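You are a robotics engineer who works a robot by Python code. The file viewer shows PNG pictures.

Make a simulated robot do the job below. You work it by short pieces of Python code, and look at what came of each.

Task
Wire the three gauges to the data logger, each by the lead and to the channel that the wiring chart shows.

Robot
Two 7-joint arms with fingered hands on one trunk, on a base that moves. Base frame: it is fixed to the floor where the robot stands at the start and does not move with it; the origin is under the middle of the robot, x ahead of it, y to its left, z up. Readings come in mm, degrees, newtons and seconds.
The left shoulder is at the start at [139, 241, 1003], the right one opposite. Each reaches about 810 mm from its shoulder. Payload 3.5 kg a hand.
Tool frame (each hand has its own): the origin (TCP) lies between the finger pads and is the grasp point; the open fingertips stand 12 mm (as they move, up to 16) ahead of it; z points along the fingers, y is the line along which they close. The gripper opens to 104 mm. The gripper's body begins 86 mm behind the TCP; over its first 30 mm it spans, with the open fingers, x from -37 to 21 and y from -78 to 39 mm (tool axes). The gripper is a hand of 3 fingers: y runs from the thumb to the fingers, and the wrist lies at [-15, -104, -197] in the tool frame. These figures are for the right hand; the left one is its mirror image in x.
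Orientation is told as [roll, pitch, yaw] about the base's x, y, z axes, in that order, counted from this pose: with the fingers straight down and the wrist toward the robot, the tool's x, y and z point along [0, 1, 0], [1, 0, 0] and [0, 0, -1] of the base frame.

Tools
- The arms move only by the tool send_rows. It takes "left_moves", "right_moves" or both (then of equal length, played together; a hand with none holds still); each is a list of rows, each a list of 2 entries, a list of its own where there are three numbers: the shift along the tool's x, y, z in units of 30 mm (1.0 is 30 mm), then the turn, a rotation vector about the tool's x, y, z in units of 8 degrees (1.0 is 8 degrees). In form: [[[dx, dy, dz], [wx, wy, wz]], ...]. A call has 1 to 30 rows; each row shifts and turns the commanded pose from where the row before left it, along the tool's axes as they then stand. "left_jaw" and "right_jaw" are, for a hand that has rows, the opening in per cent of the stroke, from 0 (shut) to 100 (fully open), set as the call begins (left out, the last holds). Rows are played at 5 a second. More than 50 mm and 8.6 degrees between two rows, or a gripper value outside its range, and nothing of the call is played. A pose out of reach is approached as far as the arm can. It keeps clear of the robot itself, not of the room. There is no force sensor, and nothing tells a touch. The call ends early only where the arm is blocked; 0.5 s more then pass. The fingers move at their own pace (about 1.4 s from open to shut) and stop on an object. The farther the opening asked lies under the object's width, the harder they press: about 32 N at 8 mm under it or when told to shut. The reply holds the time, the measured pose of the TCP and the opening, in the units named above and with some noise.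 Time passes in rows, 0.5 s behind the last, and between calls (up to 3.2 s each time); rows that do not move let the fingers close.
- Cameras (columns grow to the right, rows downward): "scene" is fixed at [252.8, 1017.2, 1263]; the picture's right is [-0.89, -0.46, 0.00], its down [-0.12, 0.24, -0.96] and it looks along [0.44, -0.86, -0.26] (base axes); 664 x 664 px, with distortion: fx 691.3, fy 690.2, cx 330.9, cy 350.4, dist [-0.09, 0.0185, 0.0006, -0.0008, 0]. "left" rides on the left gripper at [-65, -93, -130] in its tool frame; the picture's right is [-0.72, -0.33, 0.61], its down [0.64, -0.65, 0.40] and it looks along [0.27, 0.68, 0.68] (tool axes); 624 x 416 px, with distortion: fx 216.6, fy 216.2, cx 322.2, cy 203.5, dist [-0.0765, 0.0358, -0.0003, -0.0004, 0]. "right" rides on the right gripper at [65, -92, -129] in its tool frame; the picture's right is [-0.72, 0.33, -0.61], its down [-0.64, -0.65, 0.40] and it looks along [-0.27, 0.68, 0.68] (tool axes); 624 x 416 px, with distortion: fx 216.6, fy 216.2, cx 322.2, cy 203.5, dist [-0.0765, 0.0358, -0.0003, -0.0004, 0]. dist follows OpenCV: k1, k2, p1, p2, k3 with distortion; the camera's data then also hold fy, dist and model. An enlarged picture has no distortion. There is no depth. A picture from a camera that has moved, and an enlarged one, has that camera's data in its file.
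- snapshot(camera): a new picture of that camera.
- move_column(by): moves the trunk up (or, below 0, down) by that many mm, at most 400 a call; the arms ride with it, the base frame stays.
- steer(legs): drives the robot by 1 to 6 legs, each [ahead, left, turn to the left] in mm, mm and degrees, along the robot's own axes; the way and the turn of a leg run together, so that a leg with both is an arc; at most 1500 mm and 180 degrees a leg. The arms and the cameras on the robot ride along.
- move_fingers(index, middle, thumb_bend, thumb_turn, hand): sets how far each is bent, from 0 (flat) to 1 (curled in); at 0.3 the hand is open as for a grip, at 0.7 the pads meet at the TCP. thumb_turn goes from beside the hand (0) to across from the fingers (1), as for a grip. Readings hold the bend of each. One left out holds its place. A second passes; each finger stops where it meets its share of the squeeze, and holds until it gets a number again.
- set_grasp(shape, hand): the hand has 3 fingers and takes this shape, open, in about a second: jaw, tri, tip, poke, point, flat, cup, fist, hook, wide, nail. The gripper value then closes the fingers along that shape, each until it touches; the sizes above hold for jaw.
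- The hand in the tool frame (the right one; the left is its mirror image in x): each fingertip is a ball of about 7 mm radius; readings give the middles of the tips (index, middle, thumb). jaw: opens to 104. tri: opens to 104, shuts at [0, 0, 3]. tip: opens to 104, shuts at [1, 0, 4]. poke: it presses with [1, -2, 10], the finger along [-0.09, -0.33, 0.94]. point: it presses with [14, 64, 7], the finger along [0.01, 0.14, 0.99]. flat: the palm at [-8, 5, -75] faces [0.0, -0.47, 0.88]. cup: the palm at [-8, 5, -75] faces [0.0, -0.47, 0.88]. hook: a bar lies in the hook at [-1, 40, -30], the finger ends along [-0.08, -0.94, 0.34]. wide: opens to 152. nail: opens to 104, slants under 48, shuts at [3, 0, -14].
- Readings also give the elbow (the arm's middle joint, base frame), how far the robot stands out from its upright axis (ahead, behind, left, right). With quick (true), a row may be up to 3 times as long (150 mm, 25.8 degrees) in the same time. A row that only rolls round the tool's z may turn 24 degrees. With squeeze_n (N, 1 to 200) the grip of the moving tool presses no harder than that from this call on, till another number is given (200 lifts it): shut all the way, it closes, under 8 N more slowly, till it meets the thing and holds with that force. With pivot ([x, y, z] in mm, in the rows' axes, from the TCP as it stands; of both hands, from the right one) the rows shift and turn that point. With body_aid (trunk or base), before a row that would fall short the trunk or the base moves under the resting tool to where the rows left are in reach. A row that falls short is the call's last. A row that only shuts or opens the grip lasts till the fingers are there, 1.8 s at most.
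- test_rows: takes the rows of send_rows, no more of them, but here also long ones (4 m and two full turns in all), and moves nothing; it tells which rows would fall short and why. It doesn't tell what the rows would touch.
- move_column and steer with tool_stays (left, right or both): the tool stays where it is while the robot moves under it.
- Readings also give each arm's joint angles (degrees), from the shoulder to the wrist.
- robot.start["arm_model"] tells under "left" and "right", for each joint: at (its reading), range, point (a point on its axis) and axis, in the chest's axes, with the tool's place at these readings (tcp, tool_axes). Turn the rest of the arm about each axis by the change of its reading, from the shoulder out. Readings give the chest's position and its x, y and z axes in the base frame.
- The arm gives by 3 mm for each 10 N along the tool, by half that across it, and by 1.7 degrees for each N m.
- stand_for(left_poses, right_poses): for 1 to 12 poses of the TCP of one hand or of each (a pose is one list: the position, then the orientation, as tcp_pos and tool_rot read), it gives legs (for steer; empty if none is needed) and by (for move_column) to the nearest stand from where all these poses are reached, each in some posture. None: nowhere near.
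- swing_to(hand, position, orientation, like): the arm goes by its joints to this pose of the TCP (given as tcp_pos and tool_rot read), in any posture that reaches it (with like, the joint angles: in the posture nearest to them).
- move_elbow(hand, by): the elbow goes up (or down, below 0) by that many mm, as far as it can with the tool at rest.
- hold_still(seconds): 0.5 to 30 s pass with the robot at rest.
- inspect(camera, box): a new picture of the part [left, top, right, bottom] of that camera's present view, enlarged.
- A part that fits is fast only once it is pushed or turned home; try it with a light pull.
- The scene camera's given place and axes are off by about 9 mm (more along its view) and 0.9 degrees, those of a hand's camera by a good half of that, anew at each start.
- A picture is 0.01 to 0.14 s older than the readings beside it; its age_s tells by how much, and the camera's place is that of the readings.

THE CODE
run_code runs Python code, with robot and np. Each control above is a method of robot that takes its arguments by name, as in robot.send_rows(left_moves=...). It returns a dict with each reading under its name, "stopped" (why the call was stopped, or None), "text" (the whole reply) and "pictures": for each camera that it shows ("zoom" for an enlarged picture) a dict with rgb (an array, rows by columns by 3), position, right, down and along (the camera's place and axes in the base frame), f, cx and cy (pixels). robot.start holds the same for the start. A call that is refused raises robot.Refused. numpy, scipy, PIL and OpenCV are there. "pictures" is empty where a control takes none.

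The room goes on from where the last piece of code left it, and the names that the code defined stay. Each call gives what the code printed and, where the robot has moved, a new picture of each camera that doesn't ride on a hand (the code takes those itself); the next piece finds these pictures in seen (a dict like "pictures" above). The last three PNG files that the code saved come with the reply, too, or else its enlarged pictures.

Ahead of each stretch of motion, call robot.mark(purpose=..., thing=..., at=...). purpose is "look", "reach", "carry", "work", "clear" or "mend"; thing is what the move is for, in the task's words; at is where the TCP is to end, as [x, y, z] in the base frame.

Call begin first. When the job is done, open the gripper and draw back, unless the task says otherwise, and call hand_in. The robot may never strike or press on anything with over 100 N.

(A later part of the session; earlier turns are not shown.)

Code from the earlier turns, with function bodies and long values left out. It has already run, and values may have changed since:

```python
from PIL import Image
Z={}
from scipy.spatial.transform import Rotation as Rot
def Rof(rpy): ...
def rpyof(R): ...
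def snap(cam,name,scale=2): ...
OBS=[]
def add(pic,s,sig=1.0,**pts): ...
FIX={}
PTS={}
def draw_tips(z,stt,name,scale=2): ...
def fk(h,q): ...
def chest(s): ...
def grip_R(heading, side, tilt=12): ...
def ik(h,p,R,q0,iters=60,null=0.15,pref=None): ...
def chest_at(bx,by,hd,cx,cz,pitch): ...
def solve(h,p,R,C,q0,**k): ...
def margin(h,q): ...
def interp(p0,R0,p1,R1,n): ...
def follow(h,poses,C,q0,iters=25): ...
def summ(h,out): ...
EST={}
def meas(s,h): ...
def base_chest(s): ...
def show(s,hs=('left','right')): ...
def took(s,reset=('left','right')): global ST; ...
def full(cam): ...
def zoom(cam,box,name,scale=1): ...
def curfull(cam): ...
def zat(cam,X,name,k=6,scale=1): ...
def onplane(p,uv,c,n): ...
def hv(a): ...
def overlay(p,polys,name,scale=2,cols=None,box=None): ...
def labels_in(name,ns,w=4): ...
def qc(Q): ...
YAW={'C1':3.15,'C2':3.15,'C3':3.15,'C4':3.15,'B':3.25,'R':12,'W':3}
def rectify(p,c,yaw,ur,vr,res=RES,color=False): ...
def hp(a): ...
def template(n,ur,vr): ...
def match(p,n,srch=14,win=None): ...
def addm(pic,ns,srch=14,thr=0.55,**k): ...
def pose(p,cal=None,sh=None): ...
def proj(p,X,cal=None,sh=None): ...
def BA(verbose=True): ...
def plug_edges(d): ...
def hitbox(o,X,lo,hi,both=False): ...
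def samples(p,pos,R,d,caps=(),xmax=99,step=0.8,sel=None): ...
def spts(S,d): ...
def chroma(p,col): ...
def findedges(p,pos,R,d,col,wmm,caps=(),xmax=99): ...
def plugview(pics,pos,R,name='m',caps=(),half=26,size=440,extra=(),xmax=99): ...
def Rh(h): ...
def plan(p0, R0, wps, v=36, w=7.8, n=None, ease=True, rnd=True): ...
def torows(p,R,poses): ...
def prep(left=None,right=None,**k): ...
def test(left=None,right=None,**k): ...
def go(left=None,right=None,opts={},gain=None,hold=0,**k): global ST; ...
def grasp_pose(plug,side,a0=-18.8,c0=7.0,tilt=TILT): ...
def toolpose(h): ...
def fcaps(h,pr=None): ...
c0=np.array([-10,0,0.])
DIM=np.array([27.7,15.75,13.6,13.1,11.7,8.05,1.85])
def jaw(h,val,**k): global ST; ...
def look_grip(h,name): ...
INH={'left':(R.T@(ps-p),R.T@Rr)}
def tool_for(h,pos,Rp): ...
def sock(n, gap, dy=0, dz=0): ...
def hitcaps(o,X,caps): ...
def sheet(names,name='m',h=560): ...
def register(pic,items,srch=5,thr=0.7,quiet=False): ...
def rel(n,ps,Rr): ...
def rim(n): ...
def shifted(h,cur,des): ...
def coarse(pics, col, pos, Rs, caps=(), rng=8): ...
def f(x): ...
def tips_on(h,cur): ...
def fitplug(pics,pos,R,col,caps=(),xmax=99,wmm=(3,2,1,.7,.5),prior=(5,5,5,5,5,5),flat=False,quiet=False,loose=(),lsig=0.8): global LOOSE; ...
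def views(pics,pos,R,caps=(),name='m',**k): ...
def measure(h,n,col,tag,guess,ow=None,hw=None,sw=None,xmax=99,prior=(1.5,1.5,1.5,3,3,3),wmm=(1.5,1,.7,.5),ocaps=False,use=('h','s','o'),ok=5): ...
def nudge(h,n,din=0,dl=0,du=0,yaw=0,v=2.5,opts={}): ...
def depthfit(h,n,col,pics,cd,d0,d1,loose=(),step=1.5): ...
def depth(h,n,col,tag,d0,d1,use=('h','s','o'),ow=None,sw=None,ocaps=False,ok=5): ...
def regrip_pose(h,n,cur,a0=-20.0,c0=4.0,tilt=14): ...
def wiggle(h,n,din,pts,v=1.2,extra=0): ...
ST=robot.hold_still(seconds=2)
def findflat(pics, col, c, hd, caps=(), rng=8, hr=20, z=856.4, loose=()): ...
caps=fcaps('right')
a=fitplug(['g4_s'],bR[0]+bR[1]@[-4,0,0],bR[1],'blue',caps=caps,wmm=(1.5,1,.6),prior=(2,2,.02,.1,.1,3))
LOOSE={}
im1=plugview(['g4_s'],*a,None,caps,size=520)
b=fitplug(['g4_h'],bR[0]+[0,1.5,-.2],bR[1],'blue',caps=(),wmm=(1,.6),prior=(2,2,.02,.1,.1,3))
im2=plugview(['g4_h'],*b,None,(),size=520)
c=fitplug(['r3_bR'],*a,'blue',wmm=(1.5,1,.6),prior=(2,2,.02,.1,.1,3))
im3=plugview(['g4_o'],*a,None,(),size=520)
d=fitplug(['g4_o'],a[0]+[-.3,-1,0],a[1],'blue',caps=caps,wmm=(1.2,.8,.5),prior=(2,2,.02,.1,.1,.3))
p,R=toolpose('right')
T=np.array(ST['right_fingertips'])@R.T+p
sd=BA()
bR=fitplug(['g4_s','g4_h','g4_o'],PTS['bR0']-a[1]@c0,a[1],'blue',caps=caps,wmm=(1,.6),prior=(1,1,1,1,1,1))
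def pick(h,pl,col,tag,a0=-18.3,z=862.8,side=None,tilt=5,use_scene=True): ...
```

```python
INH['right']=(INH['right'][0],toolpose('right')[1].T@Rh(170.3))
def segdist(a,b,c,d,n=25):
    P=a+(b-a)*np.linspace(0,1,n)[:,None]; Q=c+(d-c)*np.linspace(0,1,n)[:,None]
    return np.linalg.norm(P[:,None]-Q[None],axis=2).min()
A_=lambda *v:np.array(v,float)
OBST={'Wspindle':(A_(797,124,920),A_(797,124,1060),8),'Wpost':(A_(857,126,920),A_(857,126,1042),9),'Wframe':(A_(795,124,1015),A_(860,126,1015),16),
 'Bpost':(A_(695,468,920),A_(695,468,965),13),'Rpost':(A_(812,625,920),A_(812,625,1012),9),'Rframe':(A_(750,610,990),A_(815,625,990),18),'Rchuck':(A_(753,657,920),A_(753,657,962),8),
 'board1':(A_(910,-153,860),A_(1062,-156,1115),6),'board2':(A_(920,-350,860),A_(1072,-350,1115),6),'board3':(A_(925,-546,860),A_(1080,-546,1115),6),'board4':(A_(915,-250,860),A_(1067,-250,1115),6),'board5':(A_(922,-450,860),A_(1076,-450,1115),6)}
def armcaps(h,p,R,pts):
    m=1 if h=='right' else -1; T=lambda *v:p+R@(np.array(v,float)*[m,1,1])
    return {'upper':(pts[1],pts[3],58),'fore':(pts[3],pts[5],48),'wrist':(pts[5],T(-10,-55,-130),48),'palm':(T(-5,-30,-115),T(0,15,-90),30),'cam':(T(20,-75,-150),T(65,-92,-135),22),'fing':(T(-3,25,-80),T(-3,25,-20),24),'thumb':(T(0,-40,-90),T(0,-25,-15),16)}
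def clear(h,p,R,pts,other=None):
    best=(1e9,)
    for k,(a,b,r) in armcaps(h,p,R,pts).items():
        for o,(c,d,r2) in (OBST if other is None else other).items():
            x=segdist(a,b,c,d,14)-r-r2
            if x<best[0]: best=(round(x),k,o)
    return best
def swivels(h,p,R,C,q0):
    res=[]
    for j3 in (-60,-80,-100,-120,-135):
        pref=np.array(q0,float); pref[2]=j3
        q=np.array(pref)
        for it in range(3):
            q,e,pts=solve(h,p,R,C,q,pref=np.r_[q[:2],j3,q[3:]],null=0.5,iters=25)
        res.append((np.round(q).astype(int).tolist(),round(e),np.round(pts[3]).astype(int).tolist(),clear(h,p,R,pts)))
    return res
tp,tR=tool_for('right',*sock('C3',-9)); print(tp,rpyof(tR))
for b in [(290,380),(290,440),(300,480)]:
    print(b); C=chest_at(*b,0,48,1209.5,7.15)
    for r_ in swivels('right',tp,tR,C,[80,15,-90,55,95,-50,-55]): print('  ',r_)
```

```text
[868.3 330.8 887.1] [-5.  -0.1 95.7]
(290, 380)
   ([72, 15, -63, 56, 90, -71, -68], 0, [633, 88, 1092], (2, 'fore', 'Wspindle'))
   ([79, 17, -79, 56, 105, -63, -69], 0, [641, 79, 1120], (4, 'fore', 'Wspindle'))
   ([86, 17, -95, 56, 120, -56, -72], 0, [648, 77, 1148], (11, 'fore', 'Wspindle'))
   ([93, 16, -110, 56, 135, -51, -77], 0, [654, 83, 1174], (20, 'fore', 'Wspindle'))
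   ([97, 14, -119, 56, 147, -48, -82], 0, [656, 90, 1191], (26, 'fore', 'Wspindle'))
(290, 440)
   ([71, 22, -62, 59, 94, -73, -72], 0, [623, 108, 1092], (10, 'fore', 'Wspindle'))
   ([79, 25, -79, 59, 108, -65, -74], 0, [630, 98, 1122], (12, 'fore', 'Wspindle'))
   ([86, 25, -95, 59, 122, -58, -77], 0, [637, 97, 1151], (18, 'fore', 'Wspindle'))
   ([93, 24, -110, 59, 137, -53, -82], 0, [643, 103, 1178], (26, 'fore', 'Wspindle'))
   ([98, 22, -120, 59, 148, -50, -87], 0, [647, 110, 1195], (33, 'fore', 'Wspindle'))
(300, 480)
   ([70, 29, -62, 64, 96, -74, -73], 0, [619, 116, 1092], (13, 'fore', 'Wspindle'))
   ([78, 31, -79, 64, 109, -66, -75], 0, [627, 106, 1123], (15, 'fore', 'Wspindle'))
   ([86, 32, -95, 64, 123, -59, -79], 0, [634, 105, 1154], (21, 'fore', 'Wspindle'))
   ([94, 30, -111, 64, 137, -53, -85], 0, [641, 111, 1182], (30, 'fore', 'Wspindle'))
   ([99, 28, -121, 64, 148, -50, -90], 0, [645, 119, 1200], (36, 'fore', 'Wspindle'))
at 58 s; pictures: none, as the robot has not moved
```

```python
def check(left=None,right=None,**k):
    PS,rows=prep(left,right,**k); C=chest(ST); O={}
    for h in PS: O[h]=follow(h,PS[h],C,ST[h+'_joint angles'],10)
    n=len(list(PS.values())[0]); cur_={h:(meas(ST,h),C[0]+fk(h,ST[h+'_joint angles'])[2]@C[1].T) for h in('left','right')}
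    worst={}
    for i in range(n):
        S={h:((PS[h][i],O[h][i][3]) if h in PS else cur_[h]) for h in('left','right')}
        for h in PS:
            c=clear(h,*S[h][0],S[h][1])
            if h not in worst or c[0]<worst[h][0]: worst[h]=c+(i,)
        c=clear('left',*S['left'][0],S['left'][1],armcaps('right',*S['right'][0],S['right'][1]))
        if 'both' not in worst or c[0]<worst['both'][0]: worst['both']=c+(i,)
    print(worst)
    for h in PS: print(h,summ(h,O[h]),np.round(O[h][-1][0]),'elbow',O[h][-1][3][3])
    if n>30:
        idx=np.unique(np.linspace(0,n-1,30).round().astype(int)); rows={h+'_moves':torows(*EST[h],[PS[h][i] for i in idx]) for h in PS}
    t=robot.test_rows(**rows)['text']; print('rows',n,t.split('fingertips')[0]); return t.startswith('every')
C=chest_at(300,520,0,48,1209.5,7.15)
for r_ in swivels('right',tp,tR,C,[80,15,-90,55,95,-50,-55]): print('  ',r_)
p0,R0=EST['right']
WR=[(p0+[0,0,25],R0,18),([612,258,915],grip_R(215,1,5)),([640,275,925],grip_R(275,1,5)),([665,295,925],grip_R(325,1,5)),([690,310,920],tR)]
ok=check(right=WR)
```

```text
([70, 33, -61, 62, 99, -76, -78], 0, [611, 138, 1096], (21, 'fore', 'Wspindle'))
   ([78, 35, -79, 62, 112, -68, -80], 0, [618, 129, 1126], (23, 'fore', 'Wspindle'))
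   ([86, 36, -95, 62, 125, -61, -84], 0, [625, 127, 1155], (28, 'fore', 'Wspindle'))
   ([94, 34, -111, 62, 139, -56, -90], 0, [632, 133, 1183], (36, 'fore', 'Wspindle'))
   ([99, 32, -122, 62, 150, -53, -95], 0, [637, 140, 1201], (41, 'fore', 'Wspindle'))
{'right': (84, 'fore', 'Wspindle', 27), 'both': (125, 'fing', 'wrist', 3)}
right err 0.0 marg 2 elbz 1141 j4min 57 [ 86.  12. -88.  62. 107. -57. -56.] elbow [ 501.3    9.  1147.8]
rows 28 every row is in reach
right
at 58 s; pictures: scene
```

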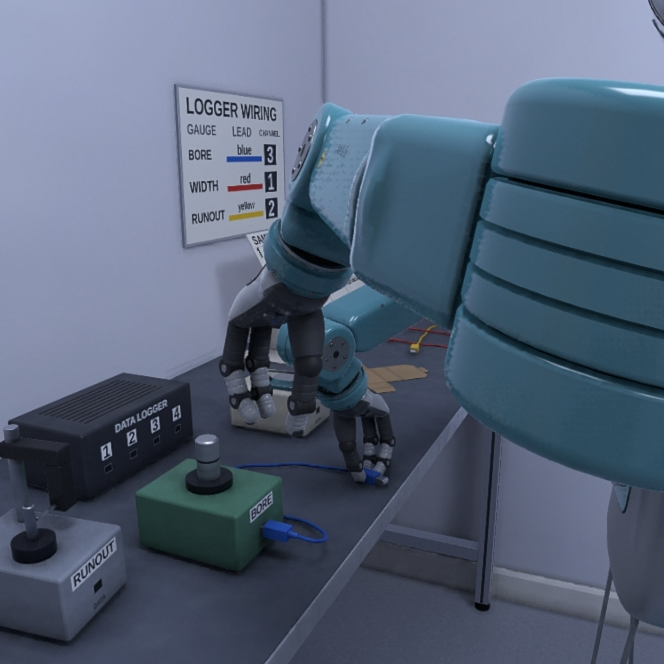

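```python
robot.mark(purpose='carry',thing='blue lead, plug to channel 3',at=[float(v) for v in tp])
go(right=WR)
look_grip('right','g6')
```

```text
right meas-cmd [ 1.7 -1.3 -0.9] [-0.1  0.2  0.3]
t 64.7 stopped None base [141.0, 283.0, 0.1] chest [186.9, 282.5, 1207.6] out [611.0, 240.0, 602.0, 343.0]
right [691.7, 308.7, 919.1] [-4.8, -0.2, 95.4] w 11.9 q [89.5, 11.9, -94.7, 62.2, 114.2, -53.3, -57.4] elb [504.5, 10.8, 1161.2] tips [[5.9, 14.2, 3.4], [-10.9, 12.3, 3.8], [0.2, -14.5, 2.6]]
["right joints allow a turn about the tool's z of: [20.0, -30.0]"]
at 65 s; pictures: scene, m.png
```

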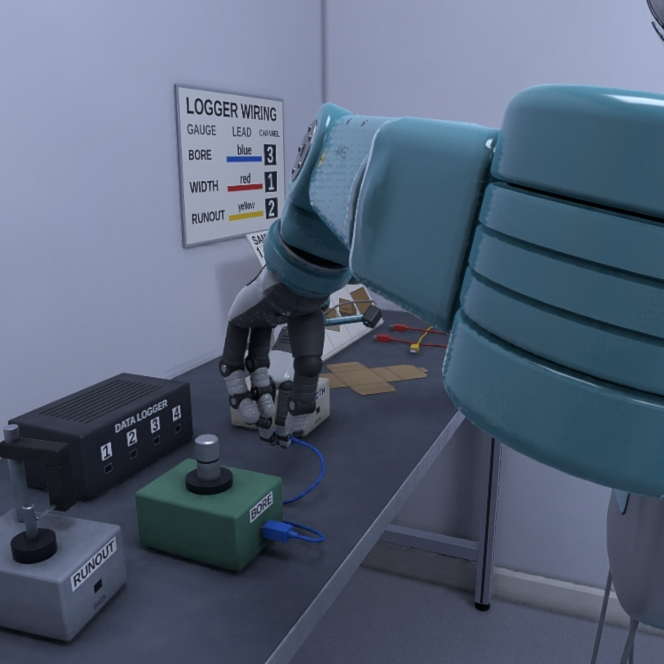

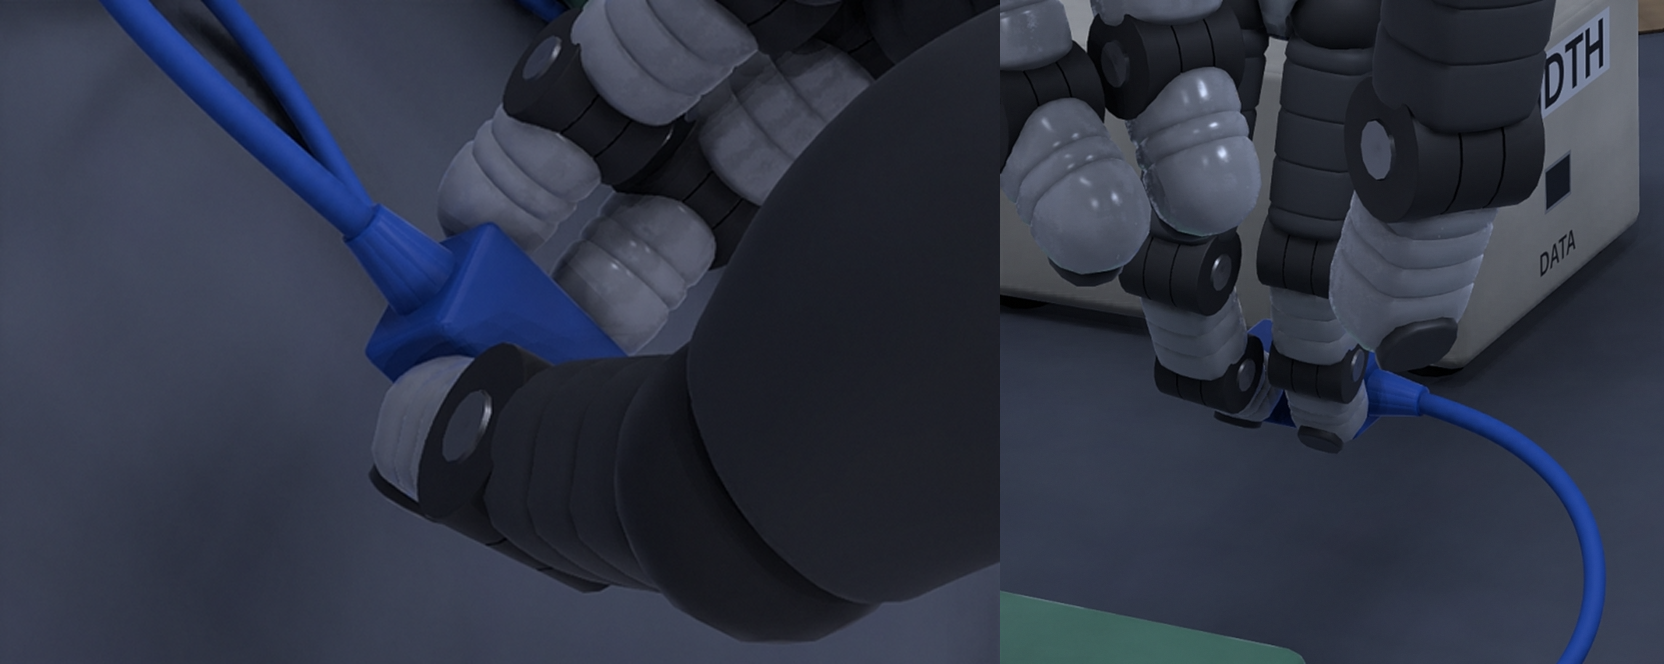

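```python
r=took(robot.steer(legs=[[159,237,0]],tool_stays='right')); show(r)
p0,R0=EST['right']
tp,tR=tool_for('right',*sock('C3',9))
WR=[(tp+[-40,-2,14],tR),(tp,tR,14)]
WL=[([675,640,1075],Rof([0,0,-10])),([655,485,1035],Rof([0,0,0]))]
ok=check(left=WL,right=WR)
```

```text
t 71.3 stopped None base [304.2, 515.9, -0.1] chest [347.5, 518.5, 1209.1] out [466.0, 240.0, 603.0, 575.0]
left [706.5, 794.7, 1059.6] [0.0, 0.1, -20.3] w 30.4 q [130.6, 82.5, -113.3, 137.3, 78.0, -63.6, 38.6] elb [428.6, 1054.5, 1231.7] tips [[-6.0, 21.6, 3.6], [10.6, 23.0, 3.6], [0.8, -23.0, 2.6]]
right [693.5, 306.7, 919.7] [-4.8, -0.3, 95.2] w 12.1 q [91.1, 67.0, -100.8, 116.3, 110.3, -49.5, -60.5] elb [509.4, 11.4, 1187.3] tips [[5.9, 14.2, 3.4], [-10.9, 12.3, 3.8], [0.0, -14.4, 4.1]]
{'left': (56, 'fing', 'Bpost', 10), 'right': (22, 'fore', 'Wspindle', 9), 'both': (149, 'cam', 'upper', 10)}
left err 13.7 marg 0 elbz 1240 j4min 125 [118.   4. -99. 125.  71. -91. 123.] elbow [ 651.8  748.8 1311.3]
right err 0.0 marg 31 elbz 1129 j4min 70 [ 78.  39. -81.  70. 112. -65. -77.] elbow [ 607.2  110.6 1128.9]
rows 11 left hand would fall short: row 3, 4 (row 3: joint 4 at its end (1 is at the shoulder); short by 8.0 mm and 1.0 degrees; another posture of the arm reaches the last pose; with body_aid the robot looks for a place from which the rows are in reach)
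left
at 71 s; pictures: scene
```

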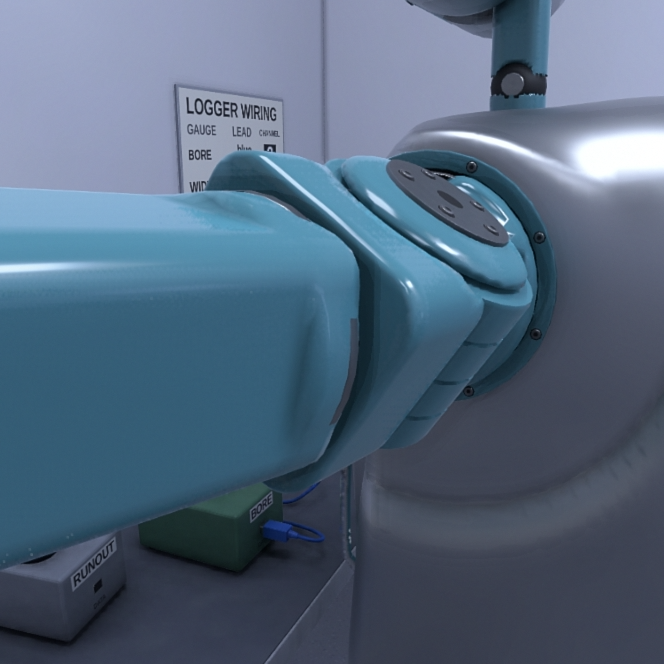

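```python
WL=[([735,690,1075],Rof([0,0,-12])),([705,560,1065],Rof([0,0,-3])),([665,480,1035],Rof([0,0,0]))]
ok=check(left=WL,right=WR)
if ok:
    robot.mark(purpose='carry',thing='blue lead, plug to channel 3',at=[float(v) for v in tp])
    go(left=WL,right=WR)
    snap('left','l4',0); snap('right','r4',0); sheet(['l4','r4'],'m2',500)
    zat('left',PTS['C3']-[20,0,0],'j1_o',6,0); zat('right',PTS['C3']-[20,15,0],'j1_h',3.5,0); sheet(['j1_o','j1_h'],'m',520)
    C=chest(ST); print(clear('right',*meas(ST,'right'),C[0]+fk('right',ST['right_joint angles'])[2]@C[1].T))
```

```text
{'left': (54, 'fing', 'Bpost', 10), 'right': (22, 'fore', 'Wspindle', 9), 'both': (151, 'cam', 'upper', 10)}
left err 0.0 marg 6 elbz 1243 j4min 123 [117.   3. -99. 123.  71. -91. 121.] elbow [ 653.7  748.5 1306.1]
right err 0.0 marg 31 elbz 1129 j4min 70 [ 78.  39. -81.  70. 112. -65. -77.] elbow [ 607.2  110.6 1128.9]
rows 11 every row is in reach
left 
left meas-cmd [ 0.7  0.8 -1.2] [-0.1  0.1 -0.1]
right meas-cmd [-1.4 -0.6 -0. ] [-0.1 -0.   0.3]
t 73.9 stopped None base [304.2, 515.8, -0.1] chest [347.3, 517.8, 1210.0] out [602.0, 240.0, 300.0, 474.0]
left [665.7, 480.8, 1033.8] [0.1, -0.1, 0.1] w 30.4 q [121.9, 2.6, -102.5, 122.9, 72.8, -86.2, 122.2] elb [645.0, 744.7, 1327.4] tips [[-6.0, 21.6, 3.6], [10.6, 23.0, 3.6], [0.8, -23.0, 2.6]]
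right [849.0, 329.2, 887.1] [-5.0, -0.2, 95.4] w 12.1 q [85.0, 39.3, -93.6, 69.8, 121.4, -59.6, -80.0] elb [611.9, 110.5, 1151.0] tips [[5.9, 14.2, 3.4], [-10.9, 12.3, 3.8], [0.0, -14.4, 4.1]]
["left joints allow a turn about the tool's z of: [260.0, -90.0]", "right joints allow a turn about the tool's z of: [40.0, -70.0]"]
(24, 'fore', 'Wspindle')
at 74 s; pictures: scene, m2.png, m.png
```

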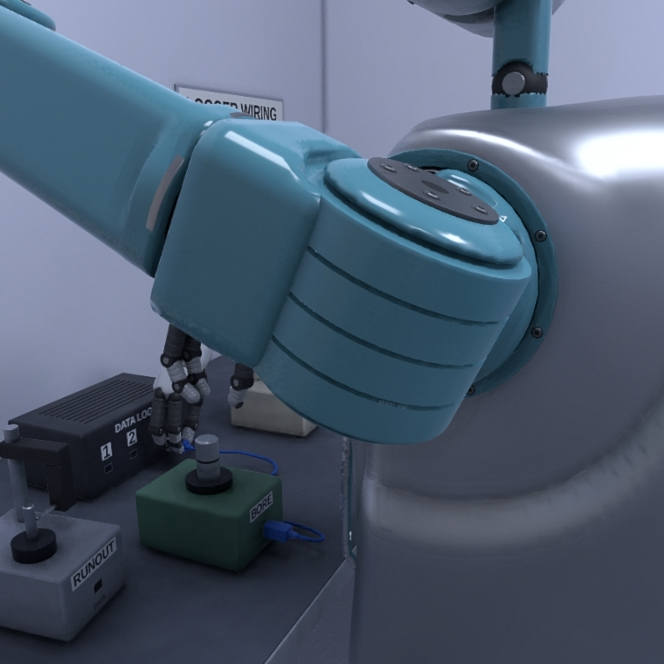

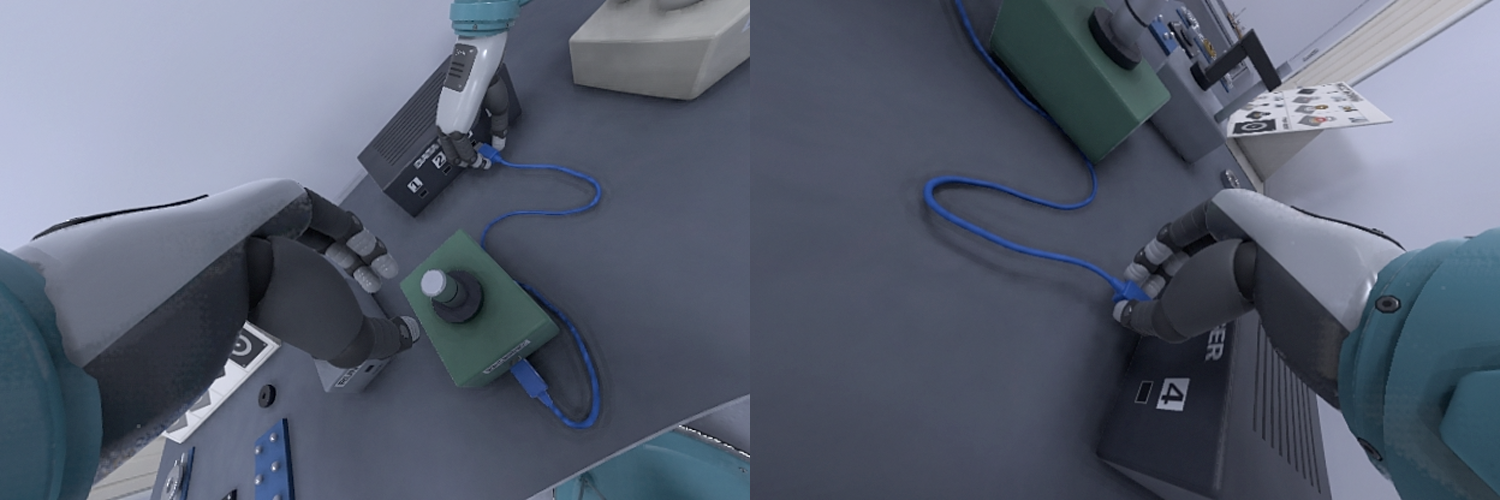

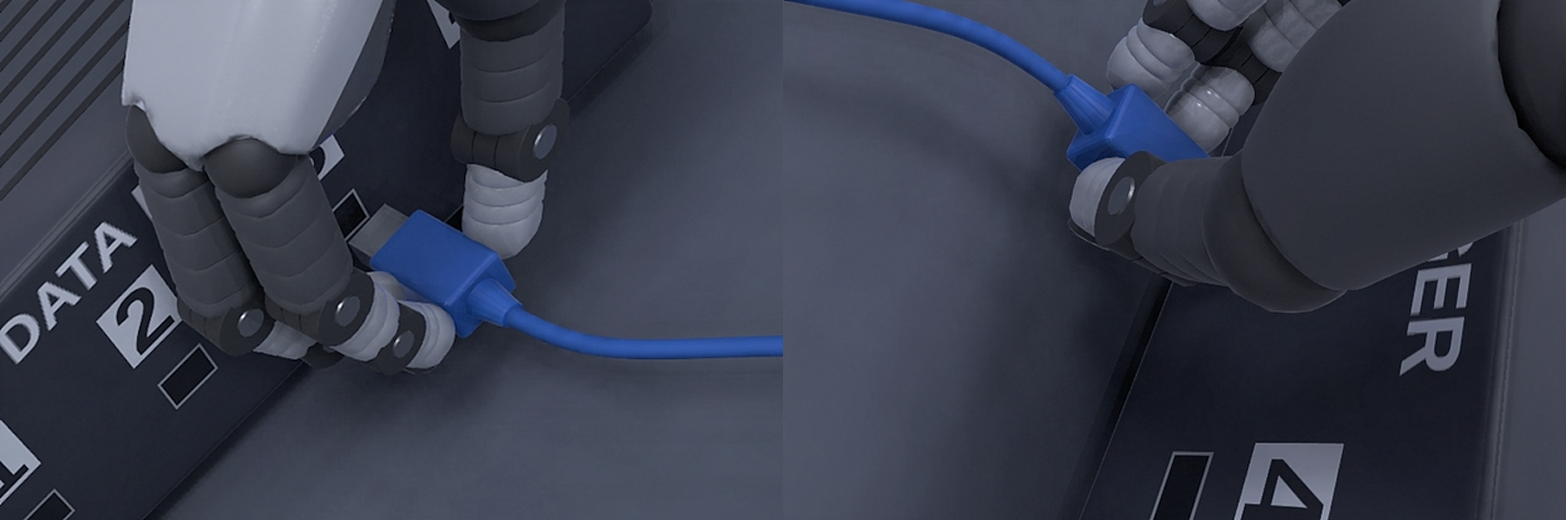

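```python
CW=((-14,14),(-9,30))
def meas2(h,n,col,tag,guess,spec,xmax=99,prior=(1.5,1.5,1.5,3,3,3),wmm=(1.5,1,.7,.5),view=True):
    # spec: list of (camera, zoom, shift of the middle, register items)
    caps=(fcaps(h) if h else []); pics=[];loose=[];cd={}
    for cam,k,off,items in spec:
        nm=tag+'_'+cam; zat(cam,guess[0]+np.array(off),nm,k,0); pics.append(nm); cd[nm]=caps
        if not(items and register(nm,items,thr=0.85)): loose.append(nm)
    cur=fitplug(pics,*guess,col,caps=cd,wmm=wmm,prior=prior,xmax=xmax,loose=loose)
    tip,e=rel(n,*cur)
    if h: tips_on(h,cur)
    if view: views(pics,*cur,cd,half=32,extra=[rim(n)],xmax=xmax)
    return cur
SPEC3=[('left',5.5,(10,22,0),[('C2',CW),('C1',CW)]),('right',3,(15,-35,0),[('C4',CW)]),('scene',6,(10,10,0),[('C2',CW),('C1',CW)])]
p,R=toolpose('right'); t,Q=INH['right']
cur=meas2('right','C3','blue','j1',(p+R@t,R@Q),SPEC3,wmm=(2.5,1.5,1,.6))
```

```text
reg j1_left C2 ((-14, 14), (-9, 30)) 0.94 [1.07, 0.9]
 reg j1_left C1 ((-14, 14), (-9, 30)) 0.98 [0.84, 0.94]
 shot [-0.09, 0.8, 0.5, -0.04, -0.01, 0.0]
 reg j1_right C4 ((-14, 14), (-9, 30)) 0.96 [-0.2, -0.07]
 shot [-0.01, 0.14, -0.08, -0.0, -0.0, 0.0]
 reg j1_scene C2 ((-14, 14), (-9, 30)) 0.99 [-0.02, -0.01]
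 reg j1_scene C1 ((-14, 14), (-9, 30)) 0.85 [-0.05, -0.0]
 shot [0.0, -0.01, 0.0, 0.0, 0.0, 0.0]
plug [868.81, 329.27, 881.6] roll,pitch,head [-1.94, -2.08, 3.44] n [106, 25, 22] med 0.082 sd [0.1, 0.06, 0.1, 0.72, 0.29, 0.18] loose []
tip rel. socket (in,left,up) [-8.83, -2.25, -0.01] roll,pitch(down+),yaw [-1.94, -2.08, 0.18]
tips in plug frame [[-25.2, 15.1, 3.3], [-8.3, 13.7, 3.7], [-18.3, -13.3, 1.8]]
in hand [-18.6  -1.9   7.3] [ 177.7   -2.9 -178. ]
at 74 s; pictures: m.png
```

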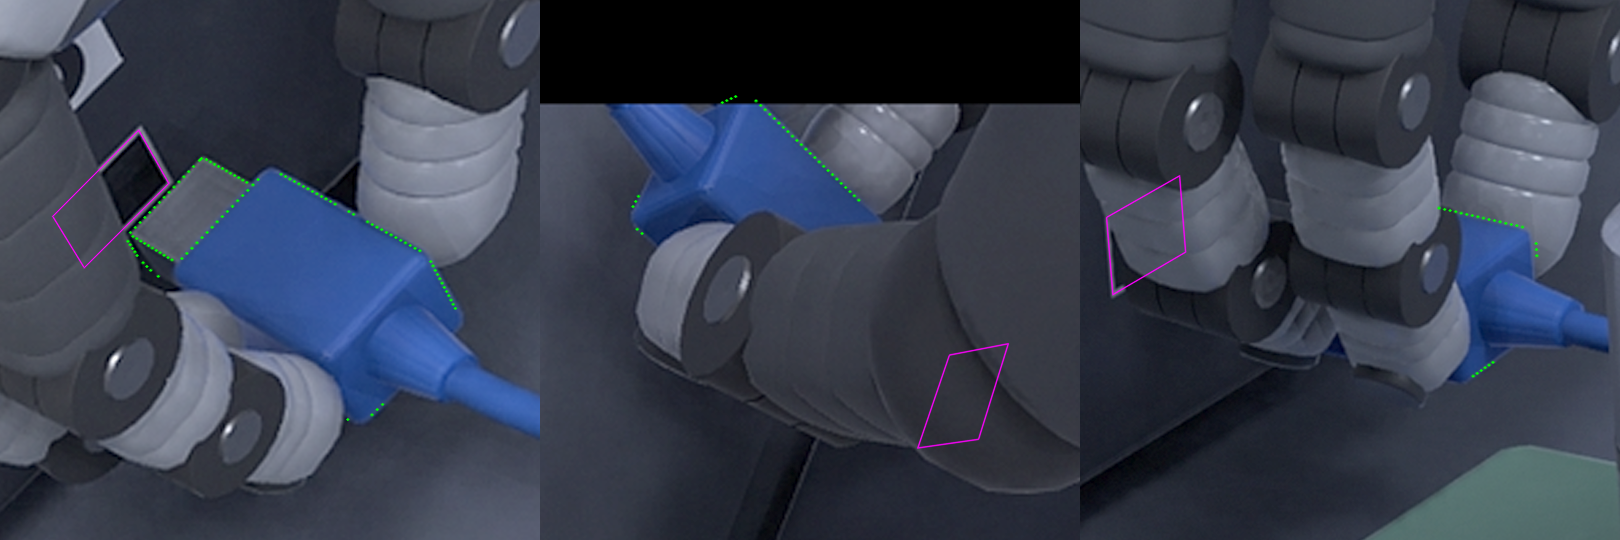

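```python
def align(h,n,cur,gap,k=(0.5,0.3,1.0),dy=0,dz=0):
    # bring the tip to the socket's axis; correct the given shares of roll, pitch and yaw
    Rs=Rh(YAW[n]); e=Rot.from_matrix(Rs.T@cur[1]).as_euler('xyz',degrees=True)*(1-np.array(k))
    Rn=Rs@Rot.from_euler('xyz',e,degrees=True).as_matrix()
    tip=PTS[n]-gap*hv(YAW[n])+dy*hv(YAW[n]+90)+[0,0,dz]
    des=(tip-Rn@[DIM[3],0,0],Rn); return des,shifted(h,cur,des)
des,wp=align('right','C3',cur,1.5,(0.5,0.2,0))
go(right=[wp],v=3,gain=0)
SPEC3[1]=('right',2.6,(8,-25,0),[('C4',CW)])
cur=meas2('right','C3','blue','j2',des,SPEC3)
```

```text
right meas-cmd [-0.5  0.3  0.5] [ 0.1 -0.2 -0.4]
t 76.0 stopped None base [304.2, 515.8, -0.1] chest [347.3, 517.9, 1210.0] out [610.0, 240.0, 300.0, 465.0]
right [856.3, 332.3, 887.9] [-4.8, -1.0, 95.9] w 12.1 q [84.5, 37.4, -92.5, 66.2, 122.5, -61.3, -82.0] elb [615.5, 118.7, 1151.1] tips [[5.9, 14.2, 3.4], [-10.9, 12.3, 3.8], [0.0, -14.4, 4.1]]
["right joints allow a turn about the tool's z of: [40.0, -50.0]"]
 reg j2_left C2 ((-14, 14), (-9, 30)) 0.83 [0.45, -1.12]
 reg j2_left C1 ((-14, 14), (-9, 30)) 0.98 [0.35, -1.09]
 shot [-0.61, -0.24, 0.01, 0.01, -0.03, -0.01]
 reg j2_right C4 ((-14, 14), (-9, 30)) 0.96 [1.2, 0.21]
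 shot [0.22, -0.95, 0.36, 0.02, 0.0, -0.0]
 reg j2_scene C2 ((-14, 14), (-9, 30)) 0.98 [-0.07, 0.12]
 reg j2_scene C1 ((-14, 14), (-9, 30)) 0.99 [-0.05, 0.12]
 shot [0.02, 0.03, -0.01, -0.0, 0.0, -0.0]
plug [875.35, 333.49, 881.54] roll,pitch,head [-1.49, -1.46, 4.29] n [102, 37, 25] med 0.058 sd [0.07, 0.07, 0.08, 0.69, 0.24, 0.19] loose []
tip rel. socket (in,left,up) [-2.06, 1.78, -0.21] roll,pitch(down+),yaw [-1.49, -1.46, 1.03]
tips in plug frame [[-24.5, 13.8, 3.6], [-7.7, 12.3, 4.1], [-17.8, -14.6, 2.0]]
in hand [-18.   -0.4   7.8] [ 177.4   -3.3 -178.4]
at 77 s; pictures: scene, m.png
```

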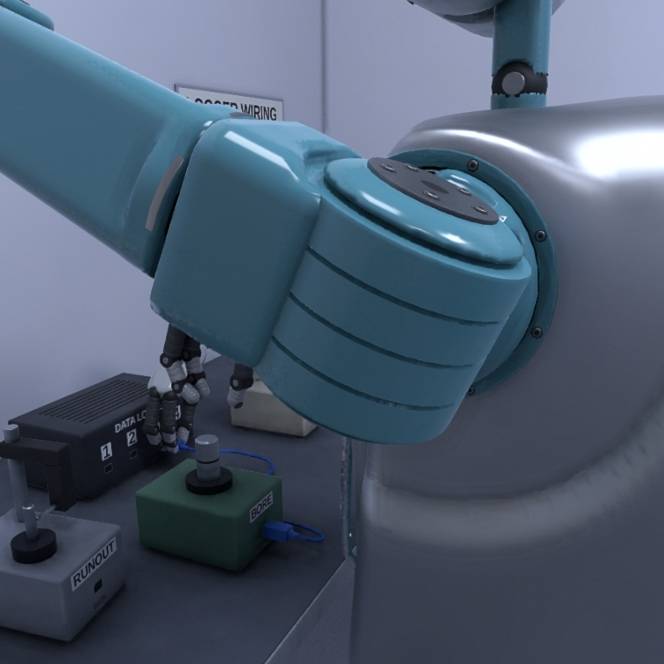

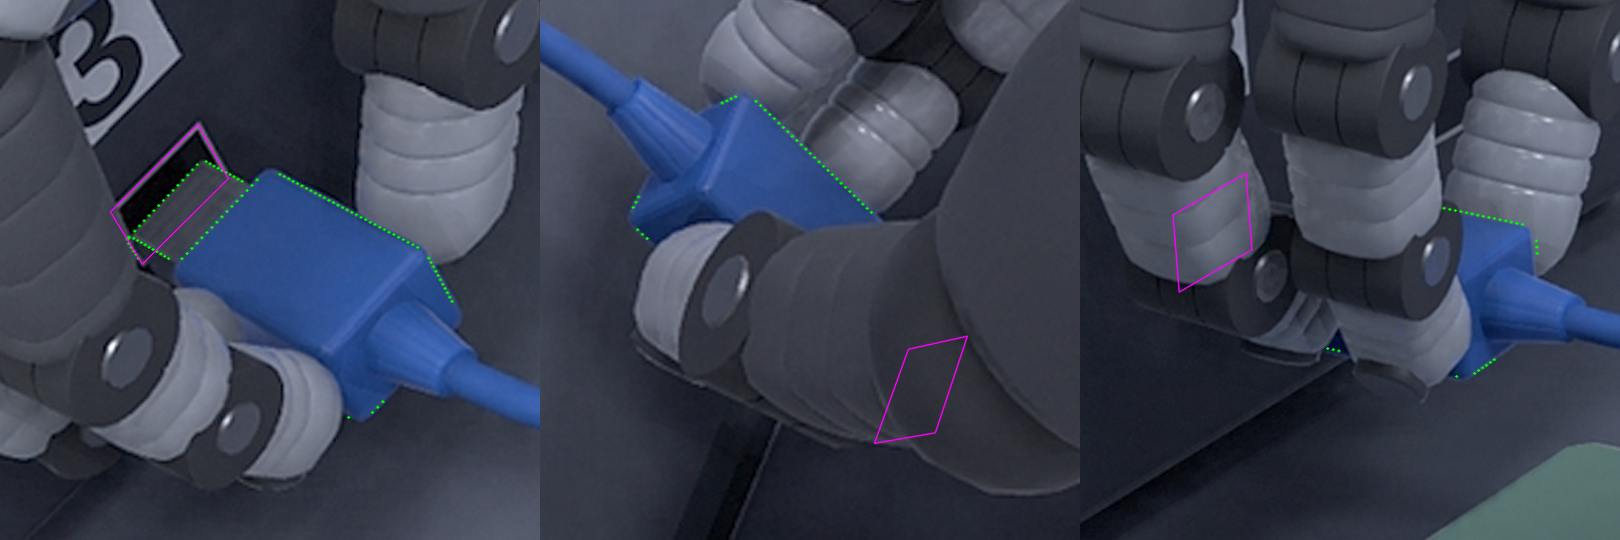

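```python
des,wp=align('right','C3',cur,1.2,(0,0,0))
go(right=[wp],v=3,gain=0,hold=1)
cur=meas2('right','C3','blue','j3',des,SPEC3)
```

```text
right meas-cmd [-0.3  0.3  0.2] [ 0.  -0.2 -0.4]
t 77.0 stopped None base [304.2, 515.8, -0.1] chest [347.4, 517.8, 1210.0] out [612.0, 240.0, 300.0, 463.0]
right [857.4, 330.6, 887.8] [-4.8, -1.1, 95.9] w 12.1 q [84.4, 37.1, -92.3, 65.3, 122.7, -61.8, -82.5] elb [618.2, 117.1, 1151.3] tips [[5.9, 14.2, 3.4], [-10.9, 12.3, 3.8], [0.0, -14.4, 4.1]]
["right joints allow a turn about the tool's z of: [40.0, -50.0]"]
 reg j3_left C2 ((-14, 14), (-9, 30)) 0.85 [0.45, -1.25]
 reg j3_left C1 ((-14, 14), (-9, 30)) 0.98 [0.26, -1.27]
 shot [-0.65, -0.36, 0.09, 0.02, -0.03, -0.01]
 reg j3_right C4 ((-14, 14), (-9, 30)) 0.94 [-0.24, -0.78]
 shot [0.43, 0.16, -0.11, -0.0, 0.01, -0.0]
 reg j3_scene C2 ((-14, 14), (-9, 30)) 0.98 [-0.07, 0.12]
 reg j3_scene C1 ((-14, 14), (-9, 30)) 0.99 [-0.04, 0.12]
 shot [0.01, 0.03, -0.02, -0.0, 0.0, -0.0]
plug [877.07, 332.45, 881.46] roll,pitch,head [-0.86, -1.41, 4.53] n [100, 35, 24] med 0.059 sd [0.08, 0.06, 0.08, 0.66, 0.24, 0.19] loose []
tip rel. socket (in,left,up) [-0.4, 0.7, -0.3] roll,pitch(down+),yaw [-0.86, -1.41, 1.28]
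tips in plug frame [[-25.2, 13.8, 3.6], [-8.4, 12.3, 4.2], [-18.6, -14.6, 2.3]]
in hand [-18.8  -0.3   8. ] [ 177.9   -3.4 -178.7]
at 77 s; pictures: scene, m.png
```

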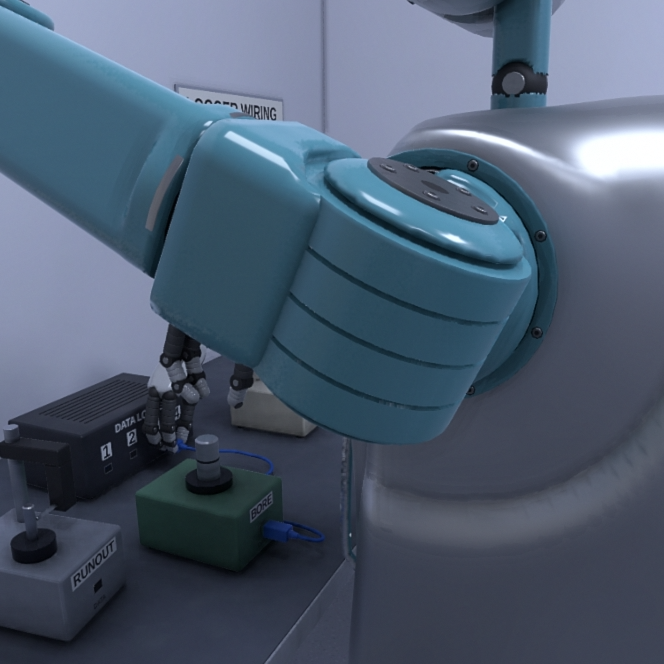

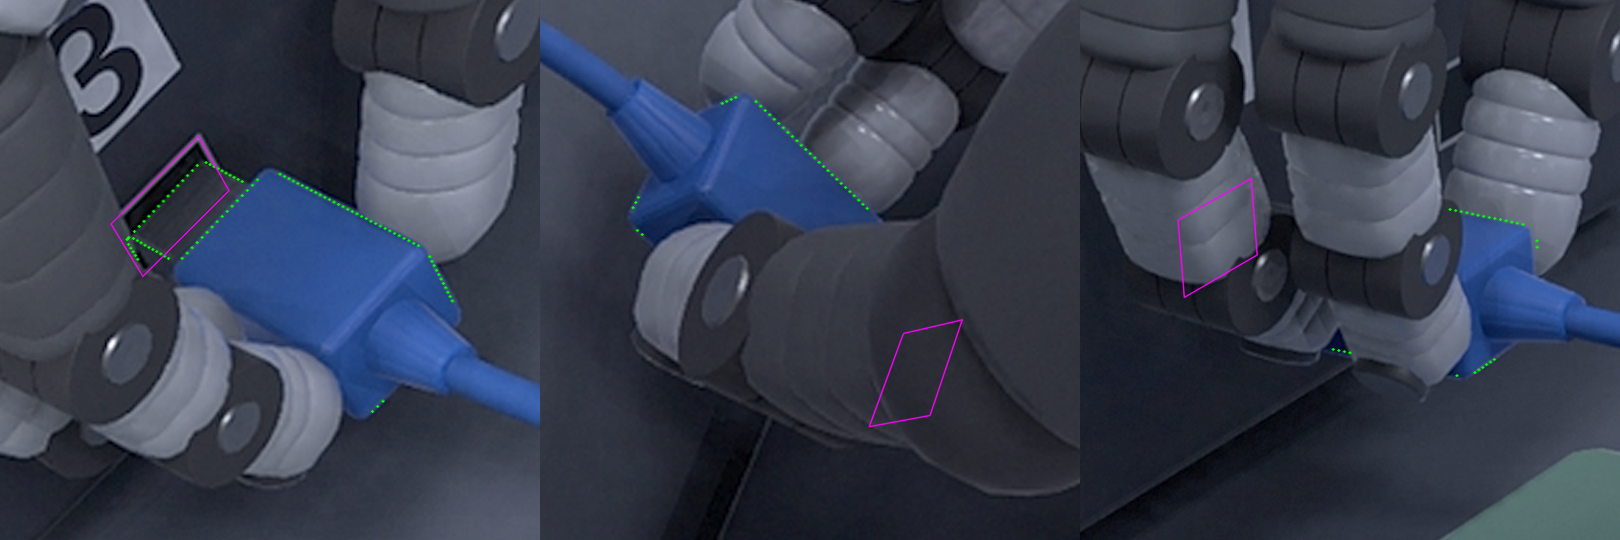

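```python
robot.mark(purpose='work',thing='blue lead, push the plug into channel 3',at=[float(v) for v in EST['right'][0]+9*hv(YAW['C3'])])
def steps(h,n,pts,v=2.0,**k):
    p,R=EST[h]; f,l=hv(YAW[n]),hv(YAW[n]+90); rows=[]; poses=[(p+a*f+b*l+[0,0,c],R) for a,b,c in pts]
    global ST
    ST=robot.send_rows(**{h+'_moves':torows(p,R,poses)},**k); EST[h]=poses[-1]
    print(h,'meas-cmd',np.round(meas(ST,h)[0]-EST[h][0],1)); show(ST,(h,))
steps('right','C3',[(0,-0.75,0.2),(0.5,-0.75,0.2),(1.5,-0.75,0.2),(3,-0.75,0.2),(4.4,-0.75,0.2)])
def seek(h,n,col,tag,spec,d0,d1,step=1.5,free=0.6):
    caps=(fcaps(h) if h else []); pics=[];loose=[];cd={}; g=sock(n,-(d0+d1)/2)
    for cam,k,off,items in spec:
        nm=tag+'_'+cam; zat(cam,g[0]+np.array(off),nm,k,0); pics.append(nm); cd[nm]=caps
        if not(items and register(nm,items,thr=0.85,quiet=True)): loose.append(nm)
    best=None; PR=(1.5,free,free,2,2,2.5)
    for d in np.arange(d0,d1+.1,step):
        try: ps,Rr=fitplug(pics,*sock(n,-d),col,caps=cd,wmm=(1.3,.8,.5),prior=PR,xmax=12-d,loose=loose,quiet=True)
        except Exception as e: continue
        sc=0
        for pic in pics:
            o=ps+LOOSE.get(pic,0); fe=findedges(Z[pic],o,Rr,DIM,col,0.6,cd.get(pic,()),0)
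            if fe:
                X_,_=spts([e[0] for e in fe],DIM); uv=proj(Z[pic],o+X_@Rr.T)
                sc+=(np.abs(((uv-np.array([e[1] for e in fe]))*np.array([e[2] for e in fe])).sum(1)/np.array([e[3] for e in fe]))<0.25).sum()
        if best is None or sc>best[0]: best=(sc,ps,Rr,d)
    cur=fitplug(pics,best[1],best[2],col,caps=cd,wmm=(1.2,.7,.5),prior=PR,xmax=12-best[3],loose=loose)
    tip,e=rel(n,*cur); print('gap body-face',round(DIM[3]-tip[0],2),'loose',loose)
    if h: tips_on(h,cur)
    views(pics,*cur,cd,half=32,extra=[rim(n)],xmax=max(0,12.5-tip[0]))
    return cur
SPEC3=[('left',5.5,(10,22,0),[('C2',((-14,4),(-9,30))),('C1',CW)]),('right',2.6,(8,-25,0),[('C4',CW)]),('scene',6,(10,10,0),[('C2',CW),('C1',CW)])]
cur=seek('right','C3','blue','j4',SPEC3,0,4.5)
```

```text
right meas-cmd [0.1 0.2 1.2]
t 78.7 stopped None base [304.2, 515.8, -0.1] chest [347.3, 517.9, 1210.0] out [615.0, 240.0, 300.0, 459.0]
right [862.3, 330.0, 889.0] [-4.8, -1.1, 95.9] w 12.1 q [84.3, 36.2, -91.9, 63.4, 122.9, -62.6, -83.3] elb [621.5, 123.8, 1149.9] tips [[5.9, 14.2, 3.4], [-10.9, 12.3, 3.8], [0.5, -15.1, 3.4]]
["right joints allow a turn about the tool's z of: [40.0, -40.0]"]
plug [879.55, 332.0, 881.96] roll,pitch,head [-0.04, -2.7, 5.62] n [95, 42, 28] med 0.065 sd [0.08, 0.06, 0.08, 0.68, 0.24, 0.21] loose []
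tip rel. socket (in,left,up) [2.03, 0.35, 0.5] roll,pitch(down+),yaw [-0.04, -2.7, 2.36]
gap body-face 11.07 loose []
tips in plug frame [[-23.2, 13.6, 3.5], [-6.4, 11.8, 3.7], [-17.7, -15.7, 3.1]]
in hand [-17.1   0.4   7.5] [ 178.8   -2.1 -179.8]
at 79 s; pictures: scene, m.png
```

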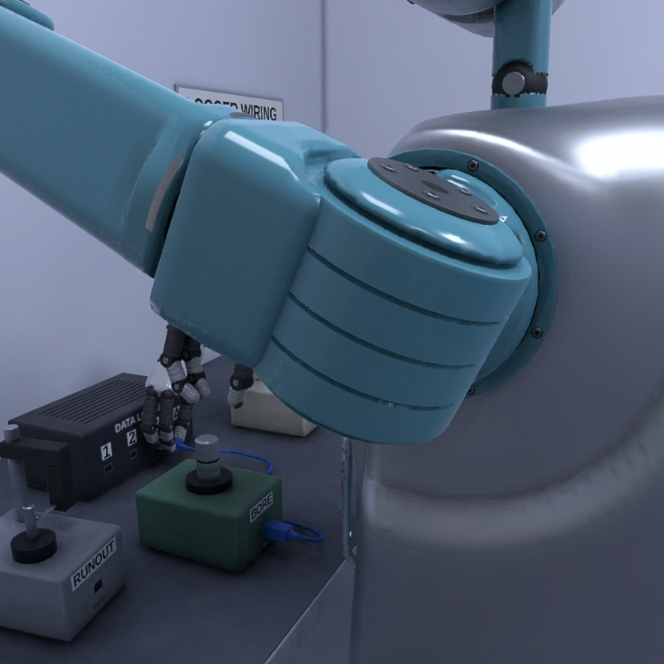

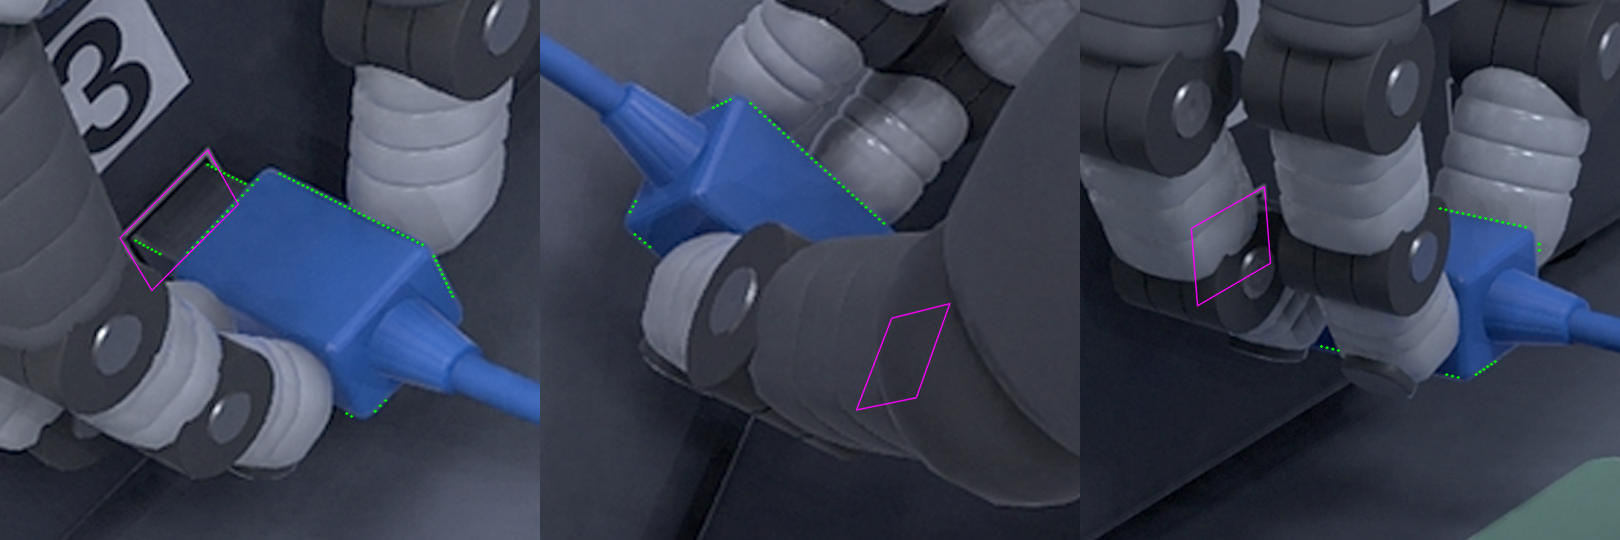

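```python
jaw('right',8); print(ST['right_bend'])
steps('right','C3',[(1.2,0.2,0.1),(2.8,0.4,0.2),(4.4,0.5,0.3),(6,0.5,0.3)])
cur=seek('right','C3','blue','j5',SPEC3,1.5,9)
```

```text
t 79.6 stopped None base [304.2, 515.8, -0.1] chest [347.2, 517.9, 1210.0] out [615.0, 240.0, 300.0, 459.0]
right [861.9, 330.4, 888.9] [-4.8, -1.1, 95.9] w 10.9 q [84.3, 36.2, -91.9, 63.4, 122.9, -62.5, -83.3] elb [621.5, 123.8, 1149.9] tips [[4.1, 12.9, 3.4], [-12.6, 12.5, 4.0], [0.8, -12.7, 2.4]]
["right joints allow a turn about the tool's z of: [40.0, -40.0]"]
[0.66, 0.66, 0.66, 1.0]
right meas-cmd [-2.6  1.1  0. ]
t 80.9 stopped None base [304.2, 515.8, -0.1] chest [347.0, 517.8, 1210.0] out [620.0, 240.0, 300.0, 453.0]
right [865.5, 331.7, 888.1] [-4.4, -1.0, 95.8] w 12.5 q [84.3, 35.0, -91.5, 61.3, 123.0, -63.5, -83.9] elb [622.4, 127.3, 1149.3] tips [[5.9, 12.9, 3.6], [-10.8, 12.2, 3.7], [0.2, -12.7, 3.2]]
["right joints allow a turn about the tool's z of: [40.0, -40.0]"]
plug [883.44, 332.88, 882.33] roll,pitch,head [1.12, -0.9, 4.07] n [51, 40, 28] med 0.056 sd [0.08, 0.11, 0.12, 0.73, 0.35, 0.34] loose []
tip rel. socket (in,left,up) [5.99, 0.66, 0.45] roll,pitch(down+),yaw [1.12, -0.9, 0.81]
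gap body-face 7.11 loose []
tips in plug frame [[-22.7, 12.1, 2.0], [-6.0, 11.9, 2.9], [-16.2, -13.3, 2.8]]
in hand [-16.2   0.1   7. ] [ 180.    -3.5 -178.3]
at 81 s; pictures: scene, m.png
```

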